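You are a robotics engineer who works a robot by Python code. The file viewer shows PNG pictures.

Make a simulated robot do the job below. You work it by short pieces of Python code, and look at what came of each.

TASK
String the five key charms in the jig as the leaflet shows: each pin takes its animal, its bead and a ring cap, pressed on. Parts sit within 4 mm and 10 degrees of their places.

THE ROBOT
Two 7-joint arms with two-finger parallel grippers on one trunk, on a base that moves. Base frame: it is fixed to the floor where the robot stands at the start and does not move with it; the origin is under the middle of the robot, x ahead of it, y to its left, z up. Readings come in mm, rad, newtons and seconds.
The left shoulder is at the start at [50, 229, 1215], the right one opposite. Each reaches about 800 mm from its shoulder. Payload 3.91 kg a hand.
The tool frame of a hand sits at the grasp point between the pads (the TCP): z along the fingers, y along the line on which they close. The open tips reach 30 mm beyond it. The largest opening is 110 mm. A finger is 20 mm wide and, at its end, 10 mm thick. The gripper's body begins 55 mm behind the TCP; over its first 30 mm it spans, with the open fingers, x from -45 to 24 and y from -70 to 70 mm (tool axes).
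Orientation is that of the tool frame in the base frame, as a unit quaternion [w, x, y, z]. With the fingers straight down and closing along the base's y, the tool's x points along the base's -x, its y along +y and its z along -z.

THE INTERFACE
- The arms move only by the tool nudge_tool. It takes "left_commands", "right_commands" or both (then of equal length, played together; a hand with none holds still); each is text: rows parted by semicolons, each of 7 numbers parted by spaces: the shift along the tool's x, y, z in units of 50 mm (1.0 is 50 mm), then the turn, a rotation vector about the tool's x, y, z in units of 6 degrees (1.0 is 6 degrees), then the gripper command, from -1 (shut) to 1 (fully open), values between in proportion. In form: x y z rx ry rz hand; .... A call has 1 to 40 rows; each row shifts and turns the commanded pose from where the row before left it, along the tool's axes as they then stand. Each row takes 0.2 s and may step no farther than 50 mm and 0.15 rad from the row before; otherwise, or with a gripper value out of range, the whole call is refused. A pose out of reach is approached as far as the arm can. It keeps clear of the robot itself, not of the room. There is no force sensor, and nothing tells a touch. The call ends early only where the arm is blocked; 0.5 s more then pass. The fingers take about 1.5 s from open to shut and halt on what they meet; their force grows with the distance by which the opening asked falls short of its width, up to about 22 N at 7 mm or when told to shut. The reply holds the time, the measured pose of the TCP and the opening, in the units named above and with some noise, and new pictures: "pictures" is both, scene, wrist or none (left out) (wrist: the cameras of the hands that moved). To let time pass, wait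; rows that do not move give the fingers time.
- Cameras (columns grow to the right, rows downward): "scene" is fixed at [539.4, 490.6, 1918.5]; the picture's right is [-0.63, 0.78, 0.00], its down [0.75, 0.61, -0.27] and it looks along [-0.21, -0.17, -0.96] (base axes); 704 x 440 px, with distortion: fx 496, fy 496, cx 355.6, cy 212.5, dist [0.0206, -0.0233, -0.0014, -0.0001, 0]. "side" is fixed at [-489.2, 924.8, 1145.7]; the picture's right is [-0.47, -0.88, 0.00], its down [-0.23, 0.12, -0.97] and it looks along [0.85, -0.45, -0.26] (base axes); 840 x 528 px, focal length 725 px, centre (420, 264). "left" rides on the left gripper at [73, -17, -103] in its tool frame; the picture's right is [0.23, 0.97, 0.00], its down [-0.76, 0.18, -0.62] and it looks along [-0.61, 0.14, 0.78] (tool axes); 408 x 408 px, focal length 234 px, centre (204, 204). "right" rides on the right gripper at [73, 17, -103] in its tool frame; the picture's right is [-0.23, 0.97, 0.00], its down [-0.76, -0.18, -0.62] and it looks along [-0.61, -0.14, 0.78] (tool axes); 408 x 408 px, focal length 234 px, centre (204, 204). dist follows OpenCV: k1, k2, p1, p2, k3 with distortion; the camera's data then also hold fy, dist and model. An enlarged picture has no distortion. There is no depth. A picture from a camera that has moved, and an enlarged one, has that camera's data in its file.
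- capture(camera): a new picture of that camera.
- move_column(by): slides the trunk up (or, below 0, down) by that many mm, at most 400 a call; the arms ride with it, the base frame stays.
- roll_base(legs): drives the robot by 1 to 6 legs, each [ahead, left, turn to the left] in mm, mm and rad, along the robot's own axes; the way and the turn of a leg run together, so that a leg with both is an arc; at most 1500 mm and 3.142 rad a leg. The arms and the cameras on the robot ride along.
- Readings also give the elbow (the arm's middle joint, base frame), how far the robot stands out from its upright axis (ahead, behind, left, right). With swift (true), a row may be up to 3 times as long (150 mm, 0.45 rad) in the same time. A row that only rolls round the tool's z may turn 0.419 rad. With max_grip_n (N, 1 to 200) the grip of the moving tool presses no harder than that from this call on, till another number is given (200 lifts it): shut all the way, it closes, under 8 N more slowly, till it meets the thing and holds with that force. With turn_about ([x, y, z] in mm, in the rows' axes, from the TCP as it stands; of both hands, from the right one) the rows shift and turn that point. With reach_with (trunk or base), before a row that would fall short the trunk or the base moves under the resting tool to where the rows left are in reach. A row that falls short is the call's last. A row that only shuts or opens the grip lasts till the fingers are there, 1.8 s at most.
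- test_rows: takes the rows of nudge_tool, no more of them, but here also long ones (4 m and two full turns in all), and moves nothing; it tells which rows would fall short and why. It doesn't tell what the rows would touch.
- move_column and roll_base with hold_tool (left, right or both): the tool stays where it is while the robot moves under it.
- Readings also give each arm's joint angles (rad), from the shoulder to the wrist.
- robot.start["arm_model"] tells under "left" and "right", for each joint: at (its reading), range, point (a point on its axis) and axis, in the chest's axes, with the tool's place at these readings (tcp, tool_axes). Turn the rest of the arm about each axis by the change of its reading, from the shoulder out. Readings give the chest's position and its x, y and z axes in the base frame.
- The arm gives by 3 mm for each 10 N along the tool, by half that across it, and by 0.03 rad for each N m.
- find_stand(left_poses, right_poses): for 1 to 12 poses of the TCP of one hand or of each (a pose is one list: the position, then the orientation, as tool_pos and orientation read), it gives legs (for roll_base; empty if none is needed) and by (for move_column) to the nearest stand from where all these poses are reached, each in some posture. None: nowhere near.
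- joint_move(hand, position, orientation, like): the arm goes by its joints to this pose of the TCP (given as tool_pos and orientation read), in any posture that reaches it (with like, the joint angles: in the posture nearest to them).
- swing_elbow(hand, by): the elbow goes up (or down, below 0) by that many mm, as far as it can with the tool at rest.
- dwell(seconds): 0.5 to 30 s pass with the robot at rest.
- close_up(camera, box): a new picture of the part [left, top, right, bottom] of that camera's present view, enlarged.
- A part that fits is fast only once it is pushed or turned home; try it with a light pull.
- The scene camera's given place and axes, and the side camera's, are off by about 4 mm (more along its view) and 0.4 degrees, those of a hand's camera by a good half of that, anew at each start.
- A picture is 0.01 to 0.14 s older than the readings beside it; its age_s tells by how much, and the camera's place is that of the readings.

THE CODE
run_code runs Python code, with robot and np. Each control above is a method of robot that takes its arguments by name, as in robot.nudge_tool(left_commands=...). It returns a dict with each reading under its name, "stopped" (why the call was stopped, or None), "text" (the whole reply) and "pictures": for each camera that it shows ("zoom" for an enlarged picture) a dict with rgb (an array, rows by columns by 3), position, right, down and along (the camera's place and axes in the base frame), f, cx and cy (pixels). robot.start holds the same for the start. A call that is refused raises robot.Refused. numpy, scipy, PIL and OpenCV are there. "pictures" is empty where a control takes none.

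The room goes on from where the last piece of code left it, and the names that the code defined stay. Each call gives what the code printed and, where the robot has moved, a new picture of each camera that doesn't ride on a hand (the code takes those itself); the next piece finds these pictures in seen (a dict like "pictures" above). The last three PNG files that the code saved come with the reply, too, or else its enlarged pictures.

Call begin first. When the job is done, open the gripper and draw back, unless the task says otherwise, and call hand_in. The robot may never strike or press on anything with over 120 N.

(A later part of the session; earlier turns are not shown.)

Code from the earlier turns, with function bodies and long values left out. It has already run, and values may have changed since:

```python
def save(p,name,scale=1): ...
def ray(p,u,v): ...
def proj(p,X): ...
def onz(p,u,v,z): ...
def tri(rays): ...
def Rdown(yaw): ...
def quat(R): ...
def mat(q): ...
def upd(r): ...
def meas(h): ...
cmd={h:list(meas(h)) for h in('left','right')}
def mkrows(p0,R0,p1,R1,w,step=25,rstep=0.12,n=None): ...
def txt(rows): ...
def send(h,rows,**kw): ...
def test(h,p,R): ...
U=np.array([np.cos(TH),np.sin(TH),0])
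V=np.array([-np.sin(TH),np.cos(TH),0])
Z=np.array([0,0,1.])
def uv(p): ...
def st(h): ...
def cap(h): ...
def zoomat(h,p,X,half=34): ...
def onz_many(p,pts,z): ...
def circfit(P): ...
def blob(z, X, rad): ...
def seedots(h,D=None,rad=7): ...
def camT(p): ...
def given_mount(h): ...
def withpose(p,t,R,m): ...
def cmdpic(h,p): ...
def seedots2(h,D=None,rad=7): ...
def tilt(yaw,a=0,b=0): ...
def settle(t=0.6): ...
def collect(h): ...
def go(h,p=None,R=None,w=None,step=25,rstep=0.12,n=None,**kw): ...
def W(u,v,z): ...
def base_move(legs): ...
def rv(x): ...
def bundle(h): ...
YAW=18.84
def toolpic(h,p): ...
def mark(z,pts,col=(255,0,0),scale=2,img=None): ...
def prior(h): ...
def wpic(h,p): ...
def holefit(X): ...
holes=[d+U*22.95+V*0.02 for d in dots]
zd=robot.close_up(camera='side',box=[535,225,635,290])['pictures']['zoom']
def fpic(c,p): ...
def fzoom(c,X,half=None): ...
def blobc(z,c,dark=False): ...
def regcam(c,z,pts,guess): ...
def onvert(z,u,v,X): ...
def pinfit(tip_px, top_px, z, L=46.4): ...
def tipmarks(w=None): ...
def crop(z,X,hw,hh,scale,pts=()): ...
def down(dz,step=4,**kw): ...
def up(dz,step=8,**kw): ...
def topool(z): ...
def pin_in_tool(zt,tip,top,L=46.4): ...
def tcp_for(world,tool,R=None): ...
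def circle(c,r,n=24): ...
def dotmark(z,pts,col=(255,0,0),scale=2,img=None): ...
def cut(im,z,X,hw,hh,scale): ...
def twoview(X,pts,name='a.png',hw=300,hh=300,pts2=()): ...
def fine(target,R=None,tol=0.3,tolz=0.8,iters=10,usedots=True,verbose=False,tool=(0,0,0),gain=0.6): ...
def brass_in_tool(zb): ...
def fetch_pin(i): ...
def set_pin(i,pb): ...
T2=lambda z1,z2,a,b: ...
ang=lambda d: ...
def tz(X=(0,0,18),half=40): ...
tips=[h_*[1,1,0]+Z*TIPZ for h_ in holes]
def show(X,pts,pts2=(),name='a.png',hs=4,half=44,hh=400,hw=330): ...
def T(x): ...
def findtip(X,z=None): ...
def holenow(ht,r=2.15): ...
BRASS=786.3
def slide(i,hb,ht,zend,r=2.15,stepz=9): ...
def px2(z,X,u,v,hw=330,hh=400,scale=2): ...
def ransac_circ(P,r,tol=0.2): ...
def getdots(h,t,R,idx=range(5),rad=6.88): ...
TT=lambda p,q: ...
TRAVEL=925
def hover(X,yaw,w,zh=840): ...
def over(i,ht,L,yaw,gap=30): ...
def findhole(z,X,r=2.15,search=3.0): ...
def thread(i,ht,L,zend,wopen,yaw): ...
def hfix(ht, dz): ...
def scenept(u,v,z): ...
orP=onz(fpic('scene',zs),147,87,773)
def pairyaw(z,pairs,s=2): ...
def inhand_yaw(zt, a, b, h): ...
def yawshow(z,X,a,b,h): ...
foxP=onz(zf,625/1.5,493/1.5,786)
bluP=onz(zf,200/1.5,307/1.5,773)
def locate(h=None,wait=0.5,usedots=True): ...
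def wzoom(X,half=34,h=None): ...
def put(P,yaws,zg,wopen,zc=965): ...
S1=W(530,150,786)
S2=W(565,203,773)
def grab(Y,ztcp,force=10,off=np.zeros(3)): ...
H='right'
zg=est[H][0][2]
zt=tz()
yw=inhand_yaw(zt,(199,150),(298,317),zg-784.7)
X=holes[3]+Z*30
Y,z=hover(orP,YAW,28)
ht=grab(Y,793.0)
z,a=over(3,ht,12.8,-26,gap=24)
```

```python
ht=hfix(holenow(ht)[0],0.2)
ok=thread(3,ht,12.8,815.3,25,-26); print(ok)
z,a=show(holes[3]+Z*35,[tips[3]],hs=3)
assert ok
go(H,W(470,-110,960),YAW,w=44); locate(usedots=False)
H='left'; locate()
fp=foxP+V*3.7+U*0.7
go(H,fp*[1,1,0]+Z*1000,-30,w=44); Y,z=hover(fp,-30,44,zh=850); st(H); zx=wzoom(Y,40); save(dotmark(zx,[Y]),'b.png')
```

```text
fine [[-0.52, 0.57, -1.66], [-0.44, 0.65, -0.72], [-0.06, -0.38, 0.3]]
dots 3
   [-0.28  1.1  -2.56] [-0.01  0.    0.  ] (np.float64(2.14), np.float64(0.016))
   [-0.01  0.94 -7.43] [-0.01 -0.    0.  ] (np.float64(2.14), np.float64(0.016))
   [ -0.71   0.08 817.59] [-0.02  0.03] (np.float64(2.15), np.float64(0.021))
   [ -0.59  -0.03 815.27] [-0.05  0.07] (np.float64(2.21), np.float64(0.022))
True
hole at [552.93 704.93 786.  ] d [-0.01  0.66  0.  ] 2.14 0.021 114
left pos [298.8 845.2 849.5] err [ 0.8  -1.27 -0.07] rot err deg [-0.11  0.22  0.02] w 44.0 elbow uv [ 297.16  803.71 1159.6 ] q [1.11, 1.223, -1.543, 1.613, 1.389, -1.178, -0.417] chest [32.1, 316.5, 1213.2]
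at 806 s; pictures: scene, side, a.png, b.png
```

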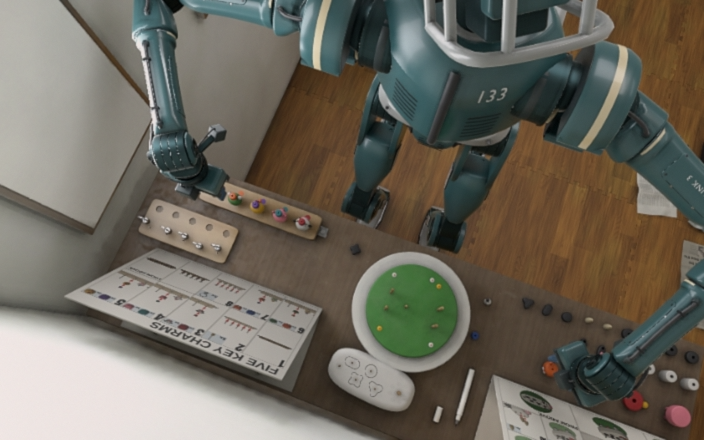

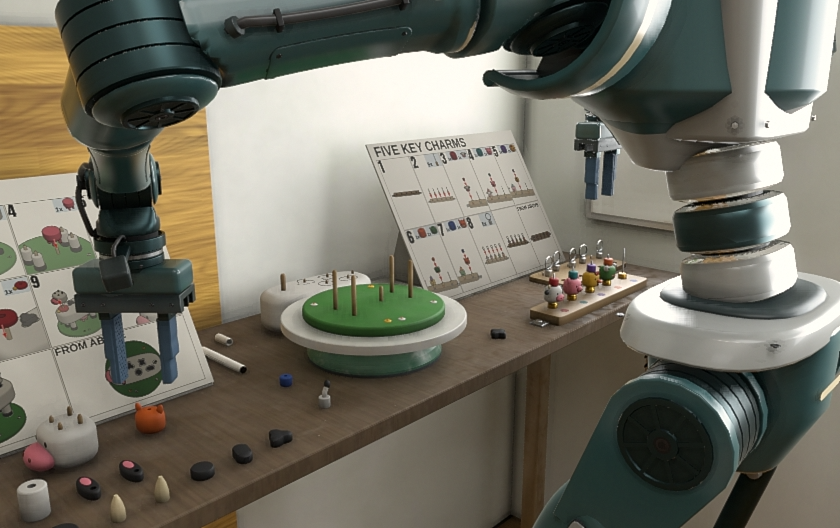

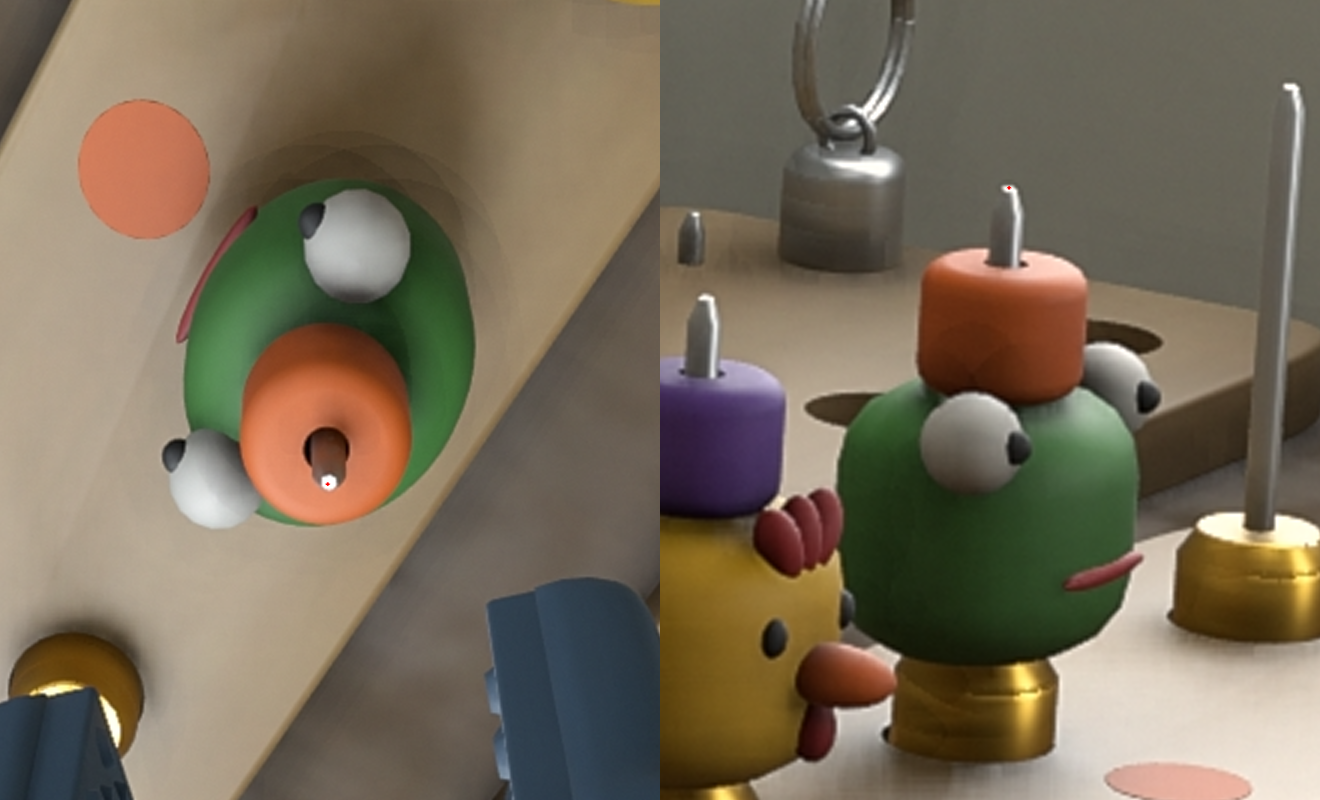

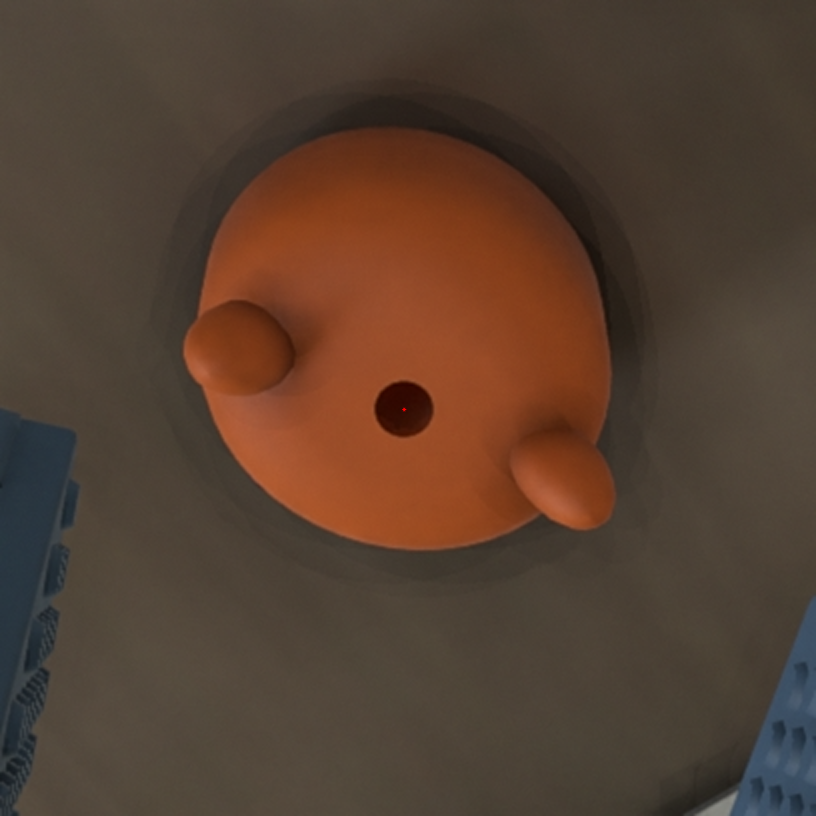

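```python
v=pairyaw(zx,[((239,347),(563,480),787)])
go(H,R=v[0],w=44); locate(); Y=findhole(wzoom(Y,40),Y)[0]
ht=grab(Y,798.0); zg=ht[2]+786
z=put(S1,[-80,-120,-161],zg,44); save(dotmark(z,[S1]),'a.png'); st(H)
print('blue to plate',np.linalg.norm(bluP[:2]-[394.1,524])-129, ang(bluP-np.array([394.1,524,0])))
```

```text
yaws [-40.]
grip 32.4 z 797.8
   [-0.9  -1.03 11.8 ] 2.157 0.015
   [-0.98 -0.51 11.8 ] 2.163 0.014
   [-0.98 -0.5  11.8 ] 2.159 0.015
put at [529.14 149.88 798.52] for 797.8021004980898
left pos [453.3 310.6 963.8] err [-1.42 -1.55 -0.97] rot err deg [ 0.03 -0.06  0.08] w 44.4 elbow uv [ 480.32  445.26 1158.3 ] q [1.374, -0.164, -1.552, 1.3, 1.368, -1.569, -1.663] chest [31.4, 316.3, 1217.3]
blue to plate 27.74463888168836 109.16295441617362
at 842 s; pictures: scene, side, g.png, a.png
```

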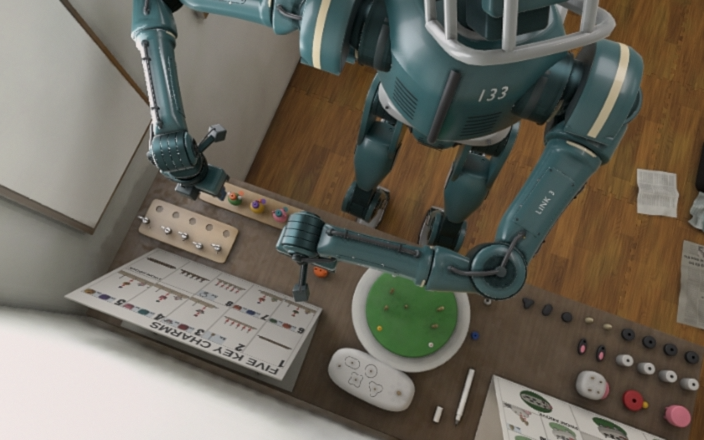

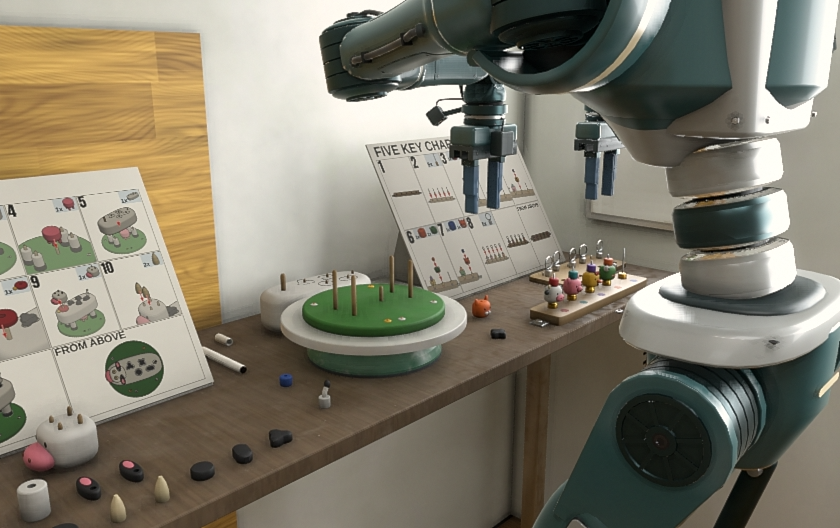

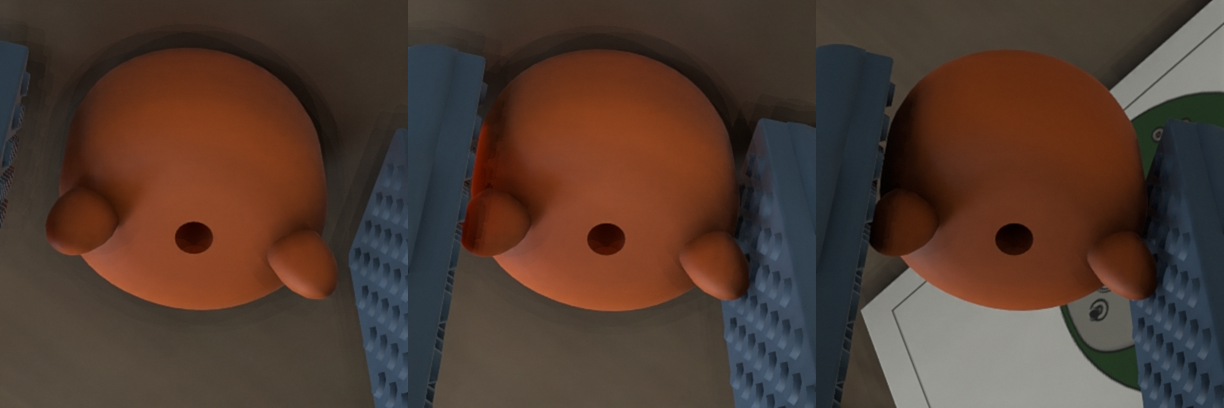

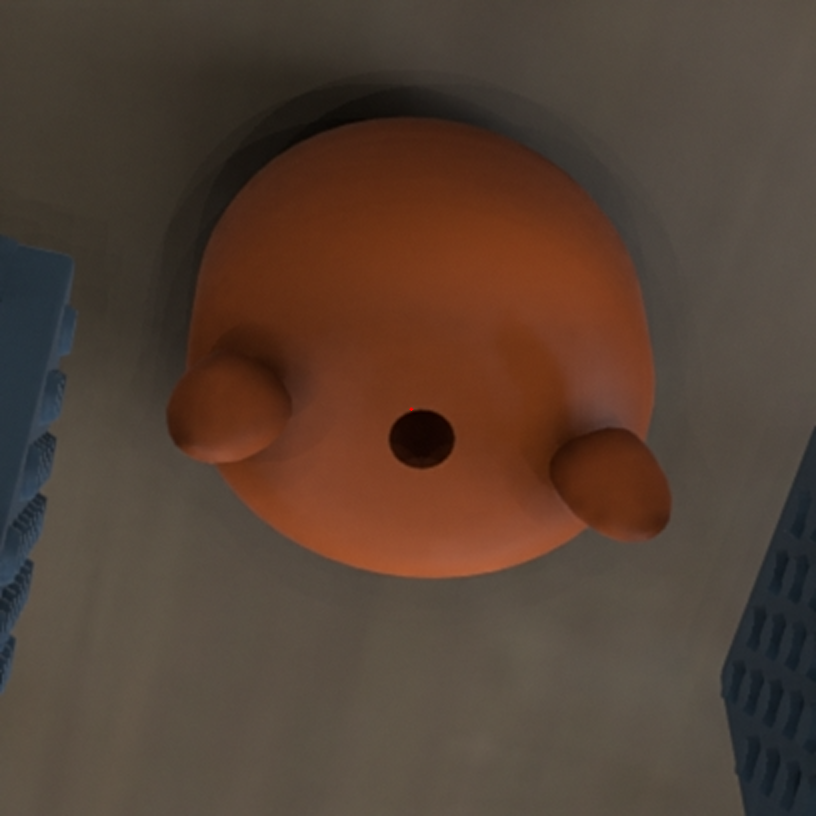

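```python
go(H,W(530,350,965),-110,w=28); go(H,W(540,528,965),-71)
Y,z=hover(bluP+V*3+U*0.5,-71,28,zh=850)
ht=grab(Y,793.0); zg=ht[2]+773
z=put(S2,[-46],zg,26)
go(H,W(480,600,1080),YAW); locate()
H='right'; locate()
Y,z=hover(S1-U*1.5,YAW-45,44,zh=845); save(dotmark(z,[Y]),'a.png'); zk=z
```

```text
hole at [540.73 529.4  773.  ] d [-0.71  0.62  0.  ] 2.12 0.024 88
grip 15.2 z 793.1
   [-0.28  1.59 20.06] 2.146 0.015
   [-0.24 -0.66 20.06] 2.145 0.02
   [-0.25 -0.65 20.06] 2.128 0.015
put at [565.4  202.95 793.82] for 793.0608764906865
hole at [527.16 148.51 786.  ] d [-1.34 -1.49  0.  ] 2.12 0.018 194
at 893 s; pictures: scene, side, g.png, a.png
```

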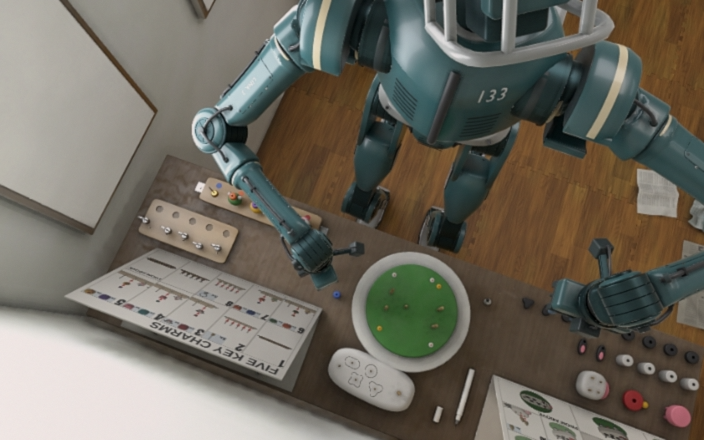

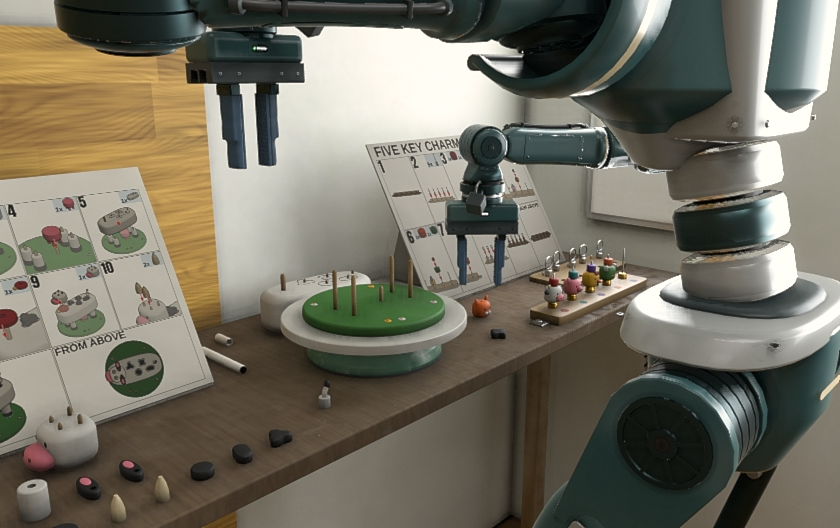

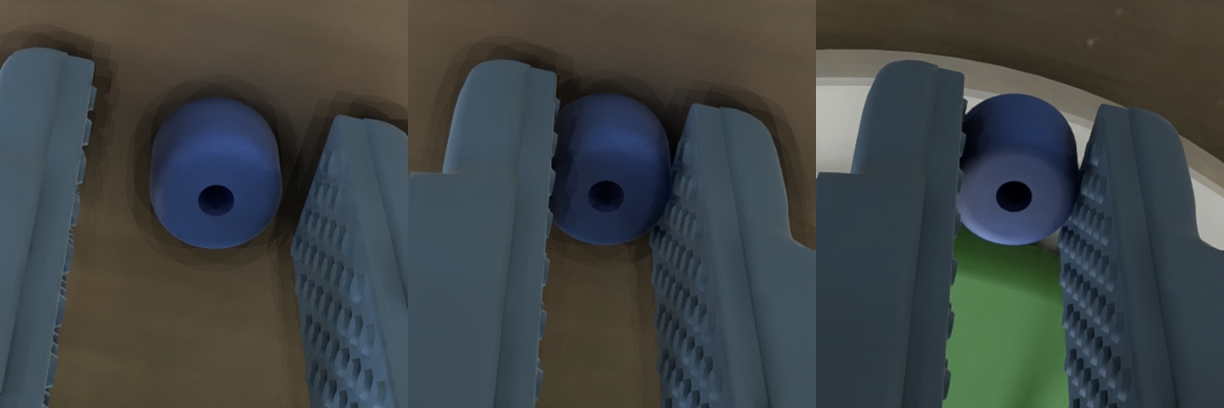

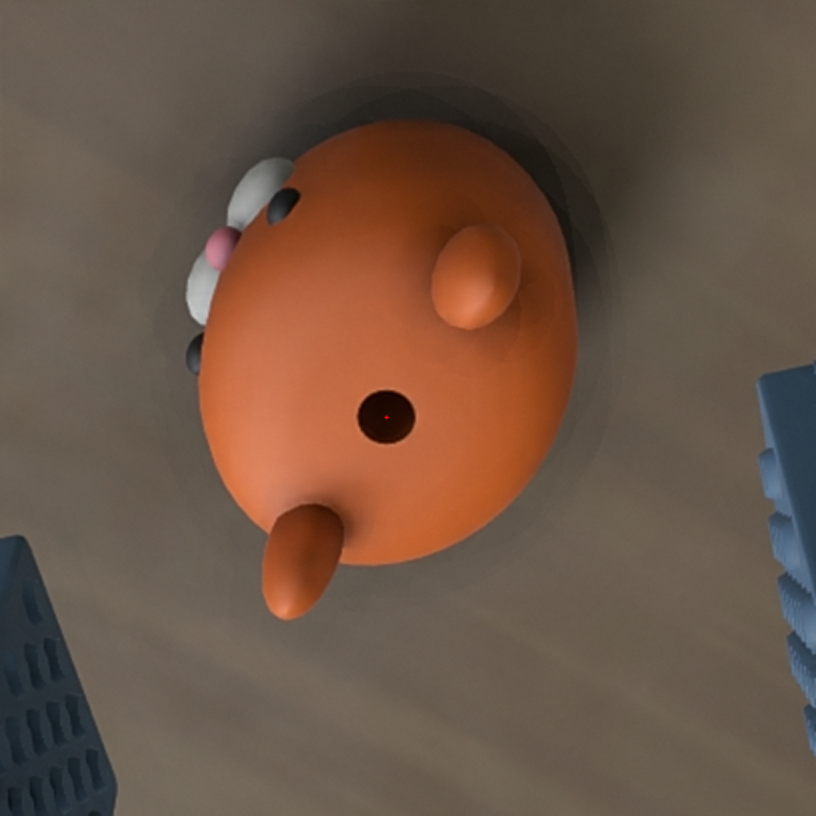

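```python
v=pairyaw(zk,[((302,561),(476,277),787),((198,354),(284,206),776)])
ht=grab(Y,800.0)
z,a=over(4,ht,26,YAW-45,gap=36); st(H)
```

```text
yaws [20.9 19.6]
grip 28.4 z 799.3
   [ 0.24  0.35 13.31] 2.131 0.014
   [ 0.15 -0.11 13.31] 2.131 0.013
   [ 0.16 -0.12 13.31] 2.129 0.013
(2, 2.3)
tip shift [-0.28  0.46  0.  ] 66
right pos [469.8  -7.6 908. ] err [-0.06  1.96  0.52] rot err deg [ 0.18  0.05 -0.01] w 28.4 elbow uv [ 186.21 -251.11 1224.6 ] q [0.525, 1.637, -0.97, 2.005, 1.431, -1.147, 1.199] chest [31.8, 316.5, 1214.4]
at 911 s; pictures: scene, side, g.png, a.png
```

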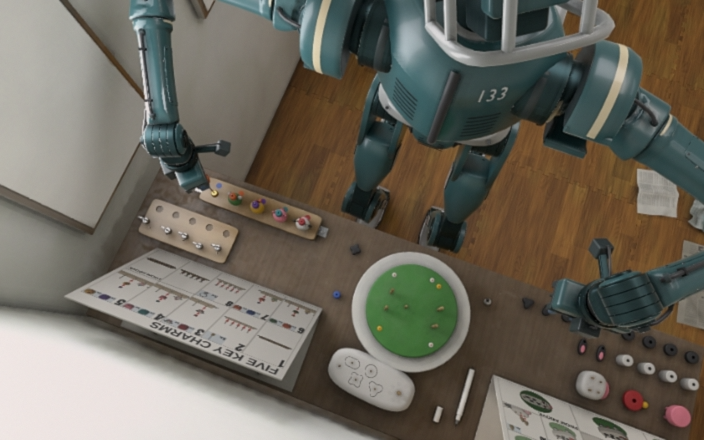

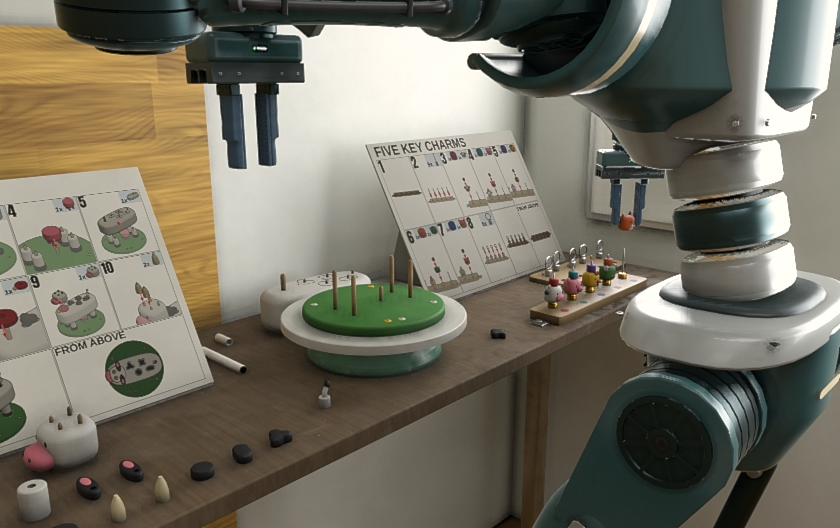

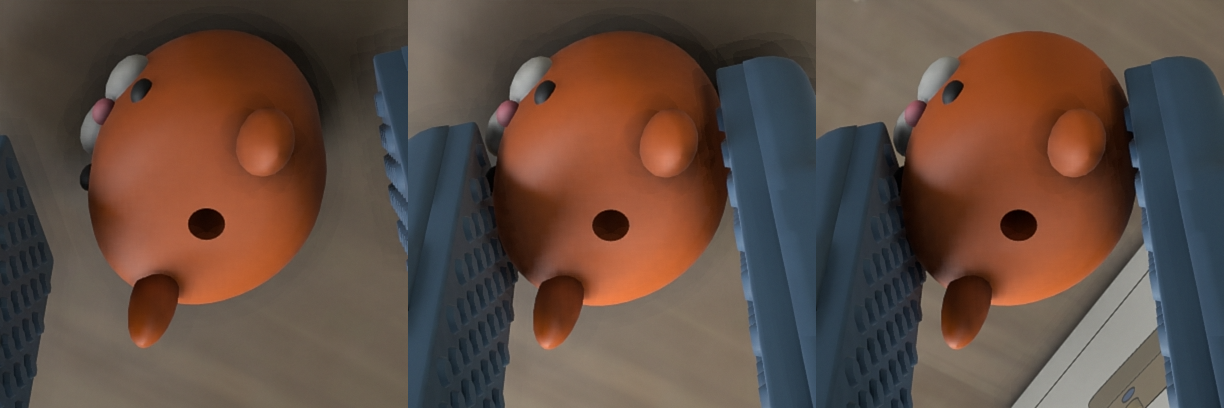

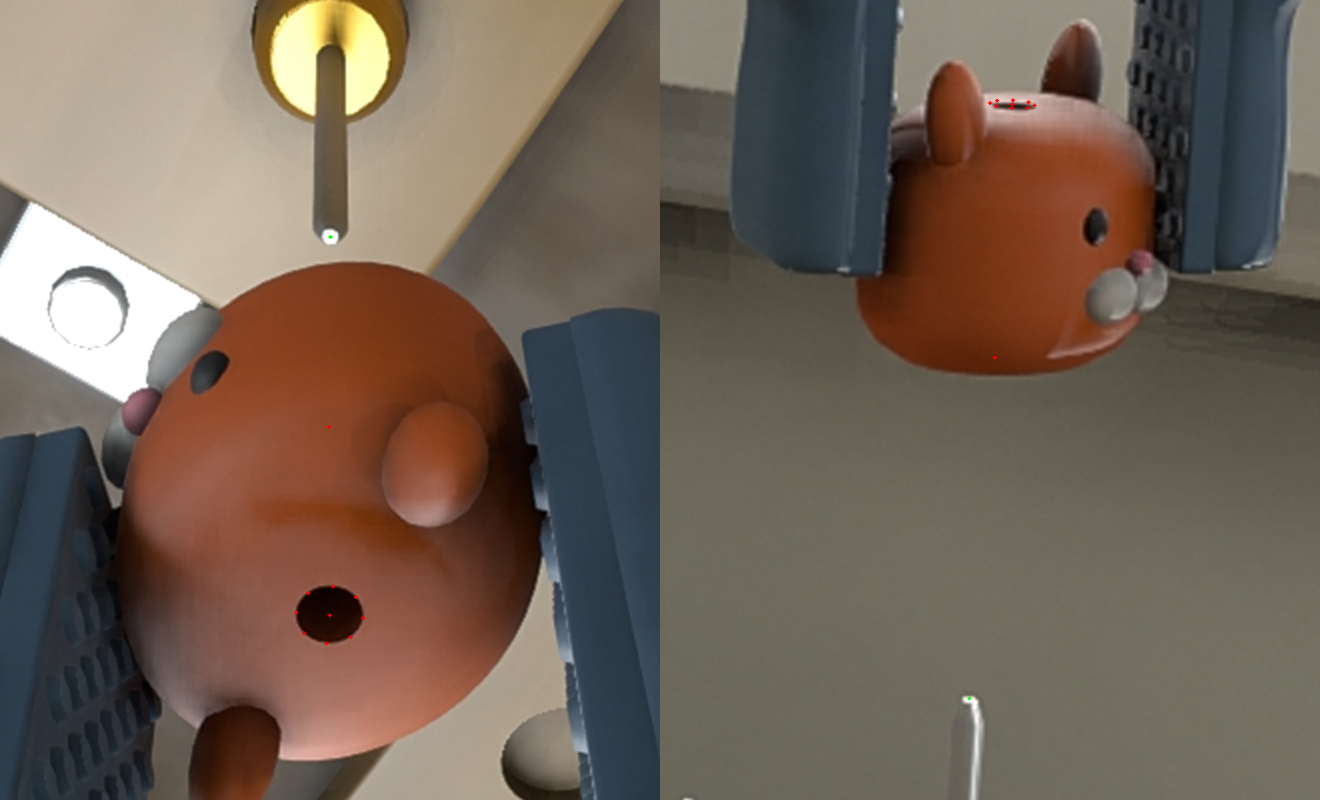

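```python
ht=hfix(holenow(ht)[0],0.15)
ok=thread(4,ht,26,BRASS+0.6,41,YAW-45-1.0); print(ok)
z,a=show(holes[4]+Z*30,[tips[4]],hs=3,name='b.png'); zfx=z
assert ok
Y,z=hover(S2,-46,28)
ht=grab(Y,793.5)
z,a=over(4,ht,12.8,-26,gap=24)
```

```text
fine [[0.07, -0.21, -0.08]]
dots 2
   [ 0.41 -1.28 -2.41] [0.01 0.   0.  ] (np.float64(2.14), np.float64(0.017))
   [ 0.18 -0.37 -6.92] [0.01 0.   0.  ] (np.float64(2.14), np.float64(0.015))
   [  0.59   0.09 816.97] [0.01 0.01] (np.float64(2.13), np.float64(0.018))
   [  0.46   0.71 808.84] [0.02 0.  ] (np.float64(2.14), np.float64(0.018))
   [ -0.64  -0.69 799.2 ] [0.03 0.04] (np.float64(2.16), np.float64(0.031))
   [  0.2   -0.54 789.72] [0.05 0.03] (np.float64(2.16), np.float64(0.025))
   [ -0.01   0.52 787.2 ] [ 0.03 -0.  ] (np.float64(2.15), np.float64(0.038))
True
hole at [564.8  201.54 773.  ] d [-0.2  -1.46  0.  ] 2.13 0.024 165
grip 15.1 z 793.4
   [-0.15 -0.56 20.36] 2.15 0.02
   [-0.22 -0.12 20.36] 2.154 0.016
   [-0.23 -0.11 20.36] 2.144 0.015
(2, 0.4)
tip shift [-0.1  -0.13  0.  ] 93
at 964 s; pictures: scene, side, b.png, g.png, a.png
```

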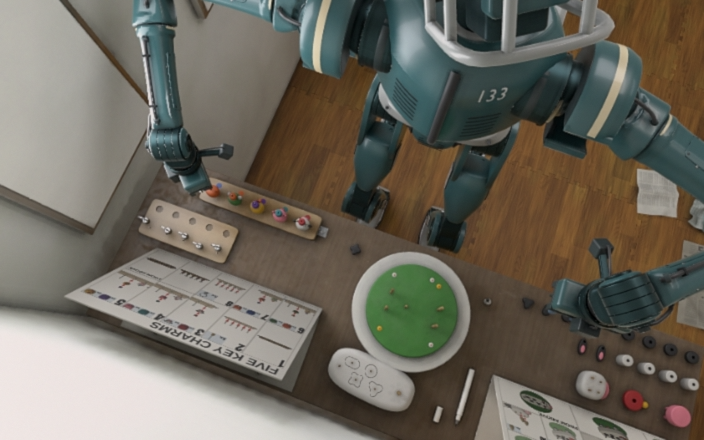

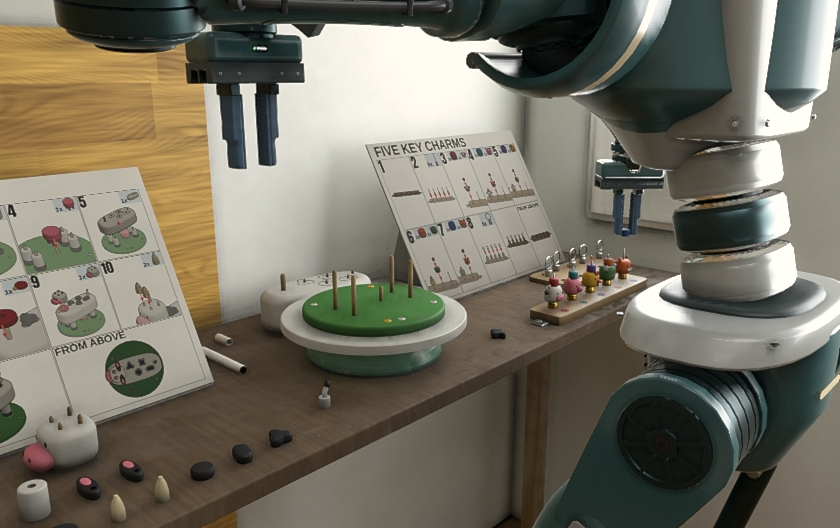

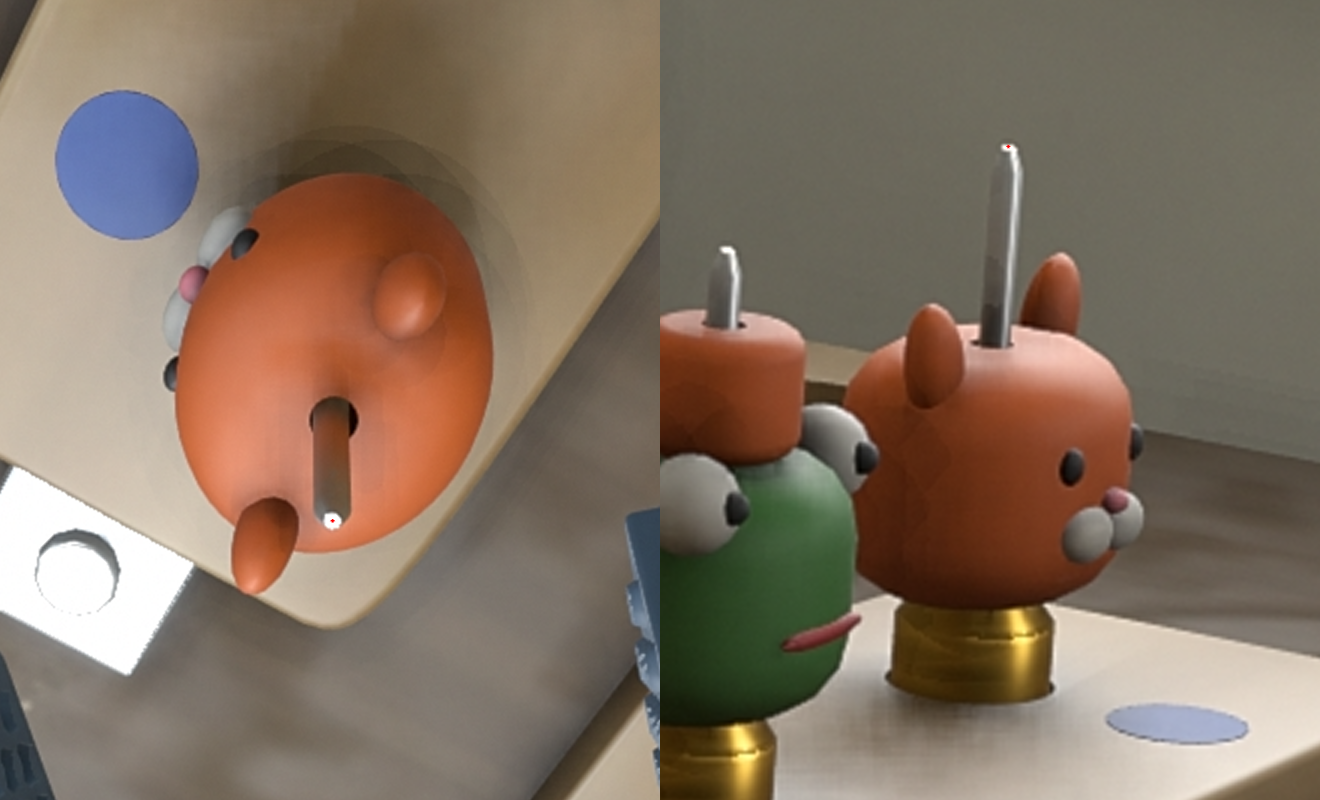

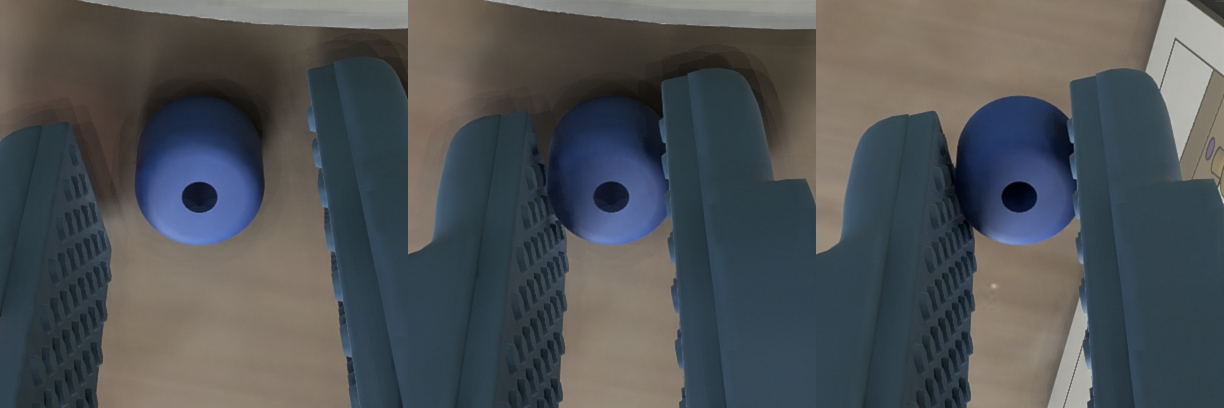

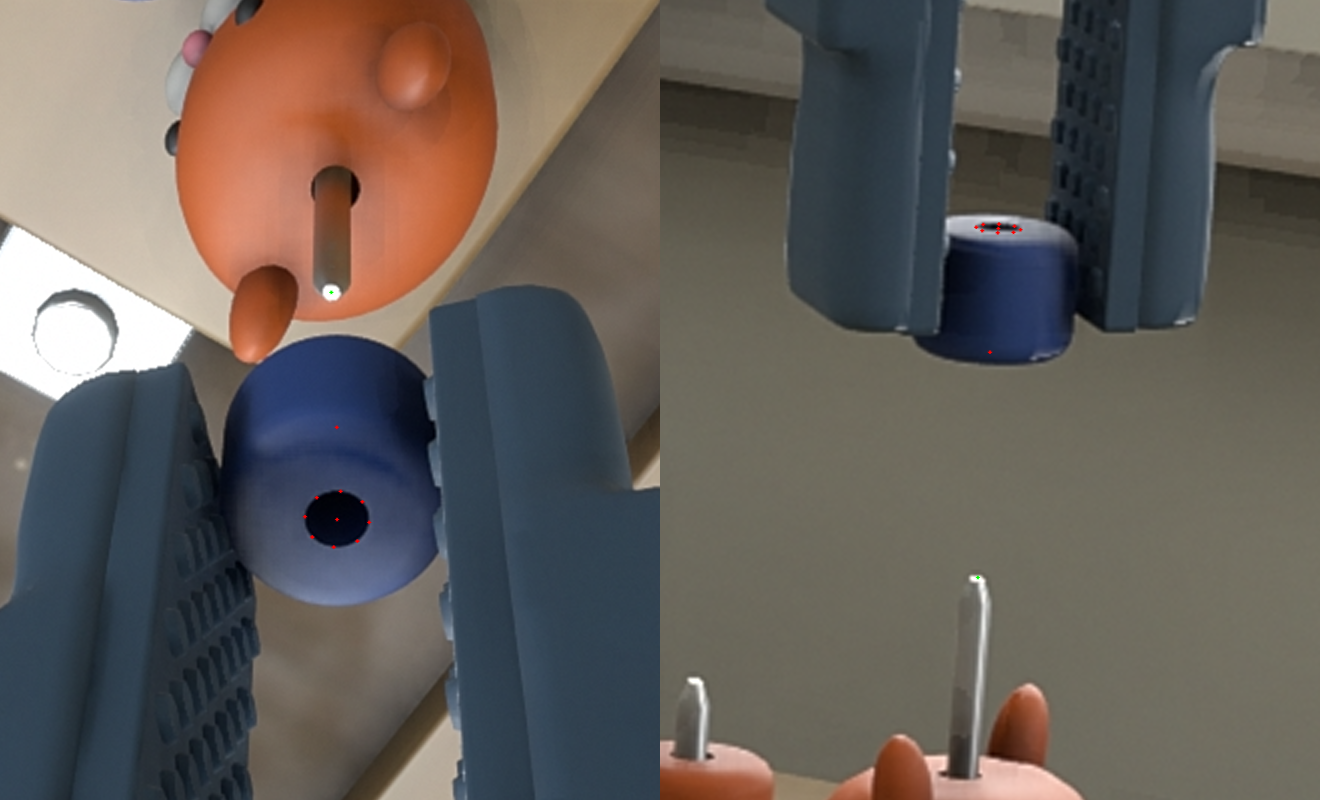

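```python
X=holes[4]+Z*30; print('fox yaw',yawshow(zfx,X,(265,545),(410,296),813.5),yawshow(zfx,X,(175,374),(245,244),802))
ht=hfix(holenow(ht)[0],-0.2)
ok=thread(4,ht,12.8,817.8,25,-26); print(ok)
assert ok
go(H,cmd[H][0]*[1,1,0]+Z*TRAVEL); go(H,W(470,100,980),YAW); locate()
a=fzoom('side',holes[2]+Z*35); save(a,'a.png',1.5)
b=fzoom('scene',W(545,-190,790)); save(b,'b.png',2)
```

```text
fox yaw 20.591338051055914 20.10554863893651
  fine [[0.19, -0.35, -0.34]]
dots 2
   [-0.06  0.38 -1.55] [0. 0. 0.] (np.float64(2.13), np.float64(0.017))
   [-0.    0.23 -6.27] [-0.  0.  0.] (np.float64(2.13), np.float64(0.017))
   [ -0.21   0.06 820.97] [0.01 0.  ] (np.float64(2.14), np.float64(0.016))
   [ -0.41   0.95 817.43] [-0.01  0.  ] (np.float64(2.15), np.float64(0.027))
True
at 984 s; pictures: scene, side, a.png, b.png
```

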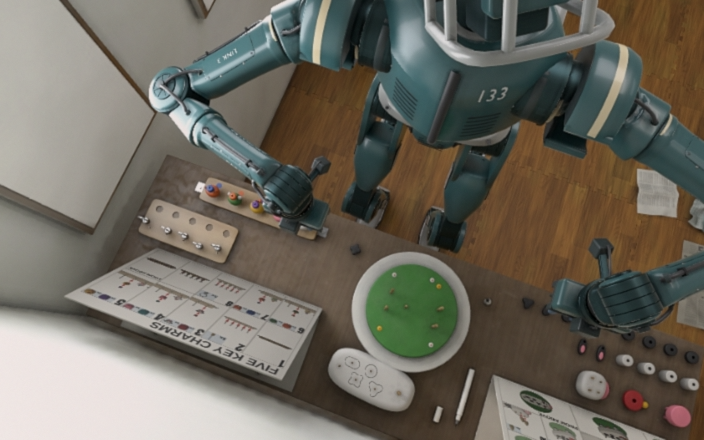

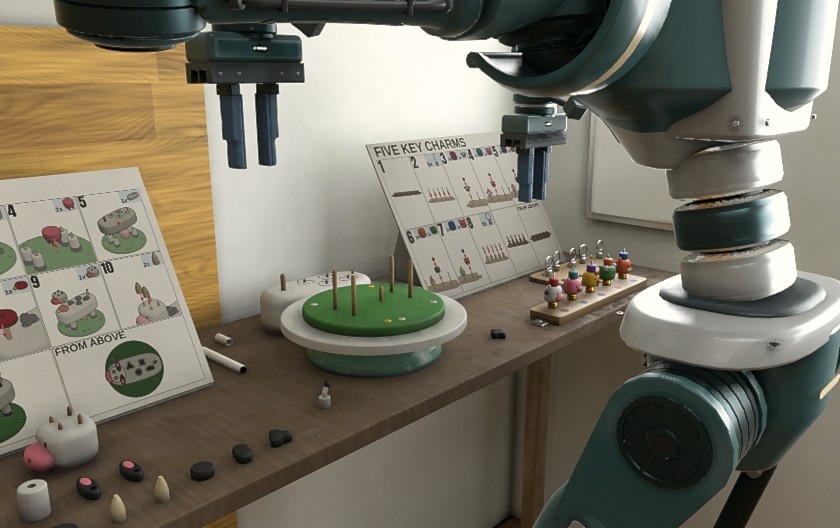

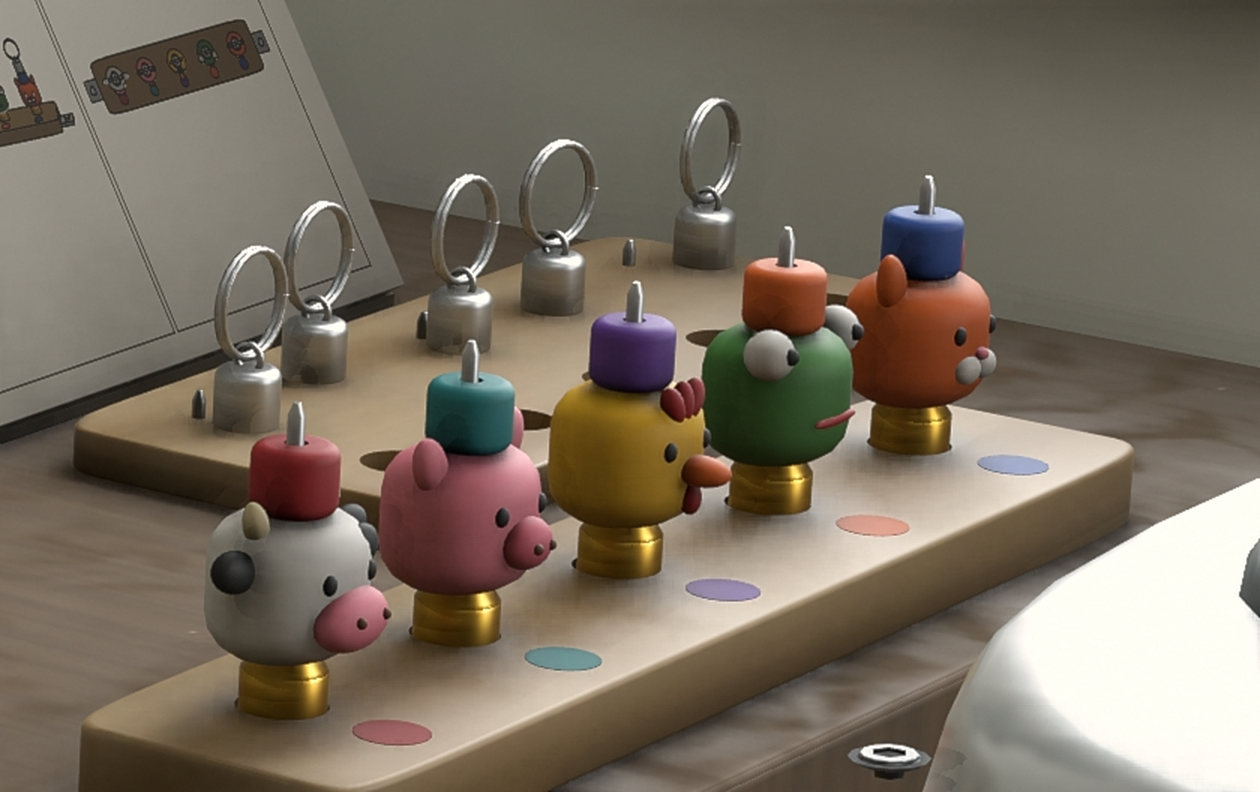

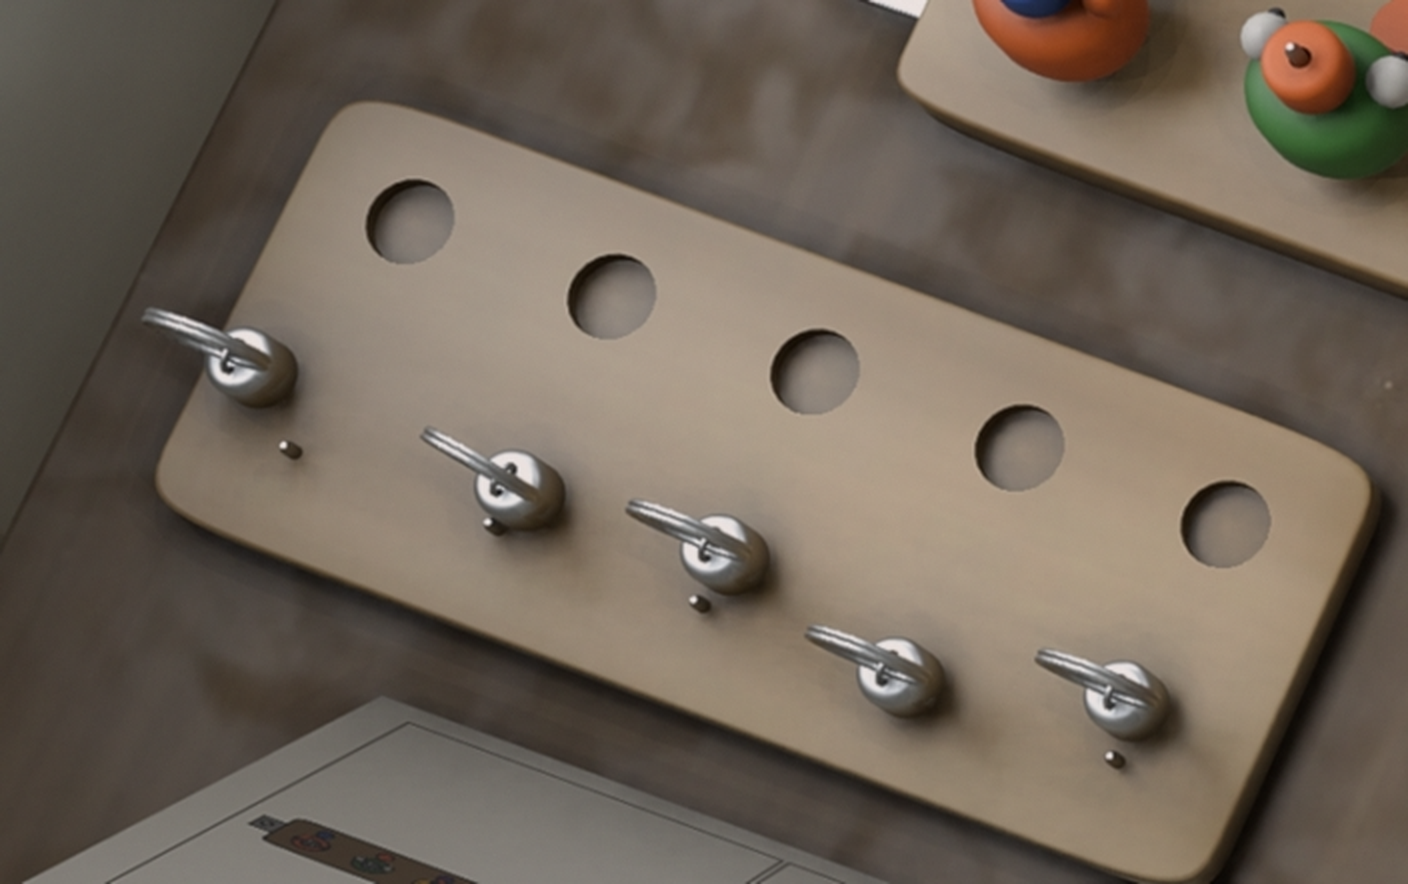

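```python
capS=[(246,360),(314,313),(459,281),(553,247),(705,203)]   # eyelet foot / cap top centre, side
capC=[(1113,697),(886,673),(708,549),(503,484),(234,362)]
capS=[(248,367),(315,319),(460,287),(553,252),(705,208)]
caps=[]
for s_,c_ in zip(capS,capC):
    X,e=tri([ray(a,s_[0]/1.5,s_[1]/1.5),ray(b,c_[0]/2,c_[1]/2)]); print(uv(X),e[0]); caps.append(X)
for p_ in [(1111,757),(696,602),(490,523),(286,447)]: print('peg',uv(onz(b,p_[0]/2,p_[1]/2,775.5)))
z=fpic('side',zd)
print(onvert(a,256/1.5,246/1.5,caps[0]),onvert(a,245/1.5,423/1.5,caps[0]),onvert(a,199/1.5,390/1.5,onz(b,1111/2,757/2,775.5)))
def capmodel(C,ry,top=783.3):
    # C: axis position, ry: ring line direction in degrees; top: z of the body's top
    c=np.array([C[0],C[1],top]); d=np.array([np.cos(np.radians(ry)),np.sin(np.radians(ry)),0])
    ring=[c+Z*13.0+11.1*(d*np.cos(t)+Z*np.sin(t)) for t in np.linspace(0,2*np.pi,20,endpoint=False)]
    return ring, circle(c-Z*13.7,7,20)+circle(c-Z*2.5,7,20)
ims=[]; zc=[]
for i in range(5):
    P=caps[i]*[1,1,0]+V*(8 if i==4 else 0)
    if i==0: go(H,P+Z*TRAVEL,-51,w=24)
    go(H,P+Z*860,-51 if i<4 else -71,step=12); locate(usedots=False)
    z=wzoom(caps[i]+Z*6); zc.append(z); r1,r2=capmodel(caps[i],YAW+90)
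    ims.append(cut(dotmark(z,r2,(0,255,0),2,dotmark(z,r1)),z,caps[i]+Z*6,160,260,2))
save(np.hstack(ims),'c.png'); st(H)
```

```text
[561.69 -98.21 782.85] 0.08187825096181651
[ 572.62 -140.63  783.04] 0.03847879394277354
[ 562.61 -182.75  783.83] 0.06061495169745026
[ 564.83 -225.42  783.38] 0.037637949471164424
[ 560.99 -285.23  783.19] 0.13223326295508062
peg [571.82 -96.09 775.5 ]
peg [ 572.14 -183.74  775.5 ]
peg [ 571.93 -227.91  775.5 ]
peg [ 572.12 -271.76  775.5 ]
(np.float64(809.21100296562), 0.6618735165603147) (np.float64(770.6038387214065), 0.04739361895755505) (np.float64(776.3658767772351), 0.273033669441505)
right pos [621.8 -82.5 860.3] err [-0.57 -0.18  1.17] rot err deg [ 0.02 -0.05 -0.03] w 24.5 elbow uv [ 276.62 -221.04 1121.9 ] q [0.73, 1.173, -0.887, 1.127, 1.354, -1.349, 1.429] chest [31.4, 316.0, 1213.3]
at 997 s; pictures: scene, side, c.png
```

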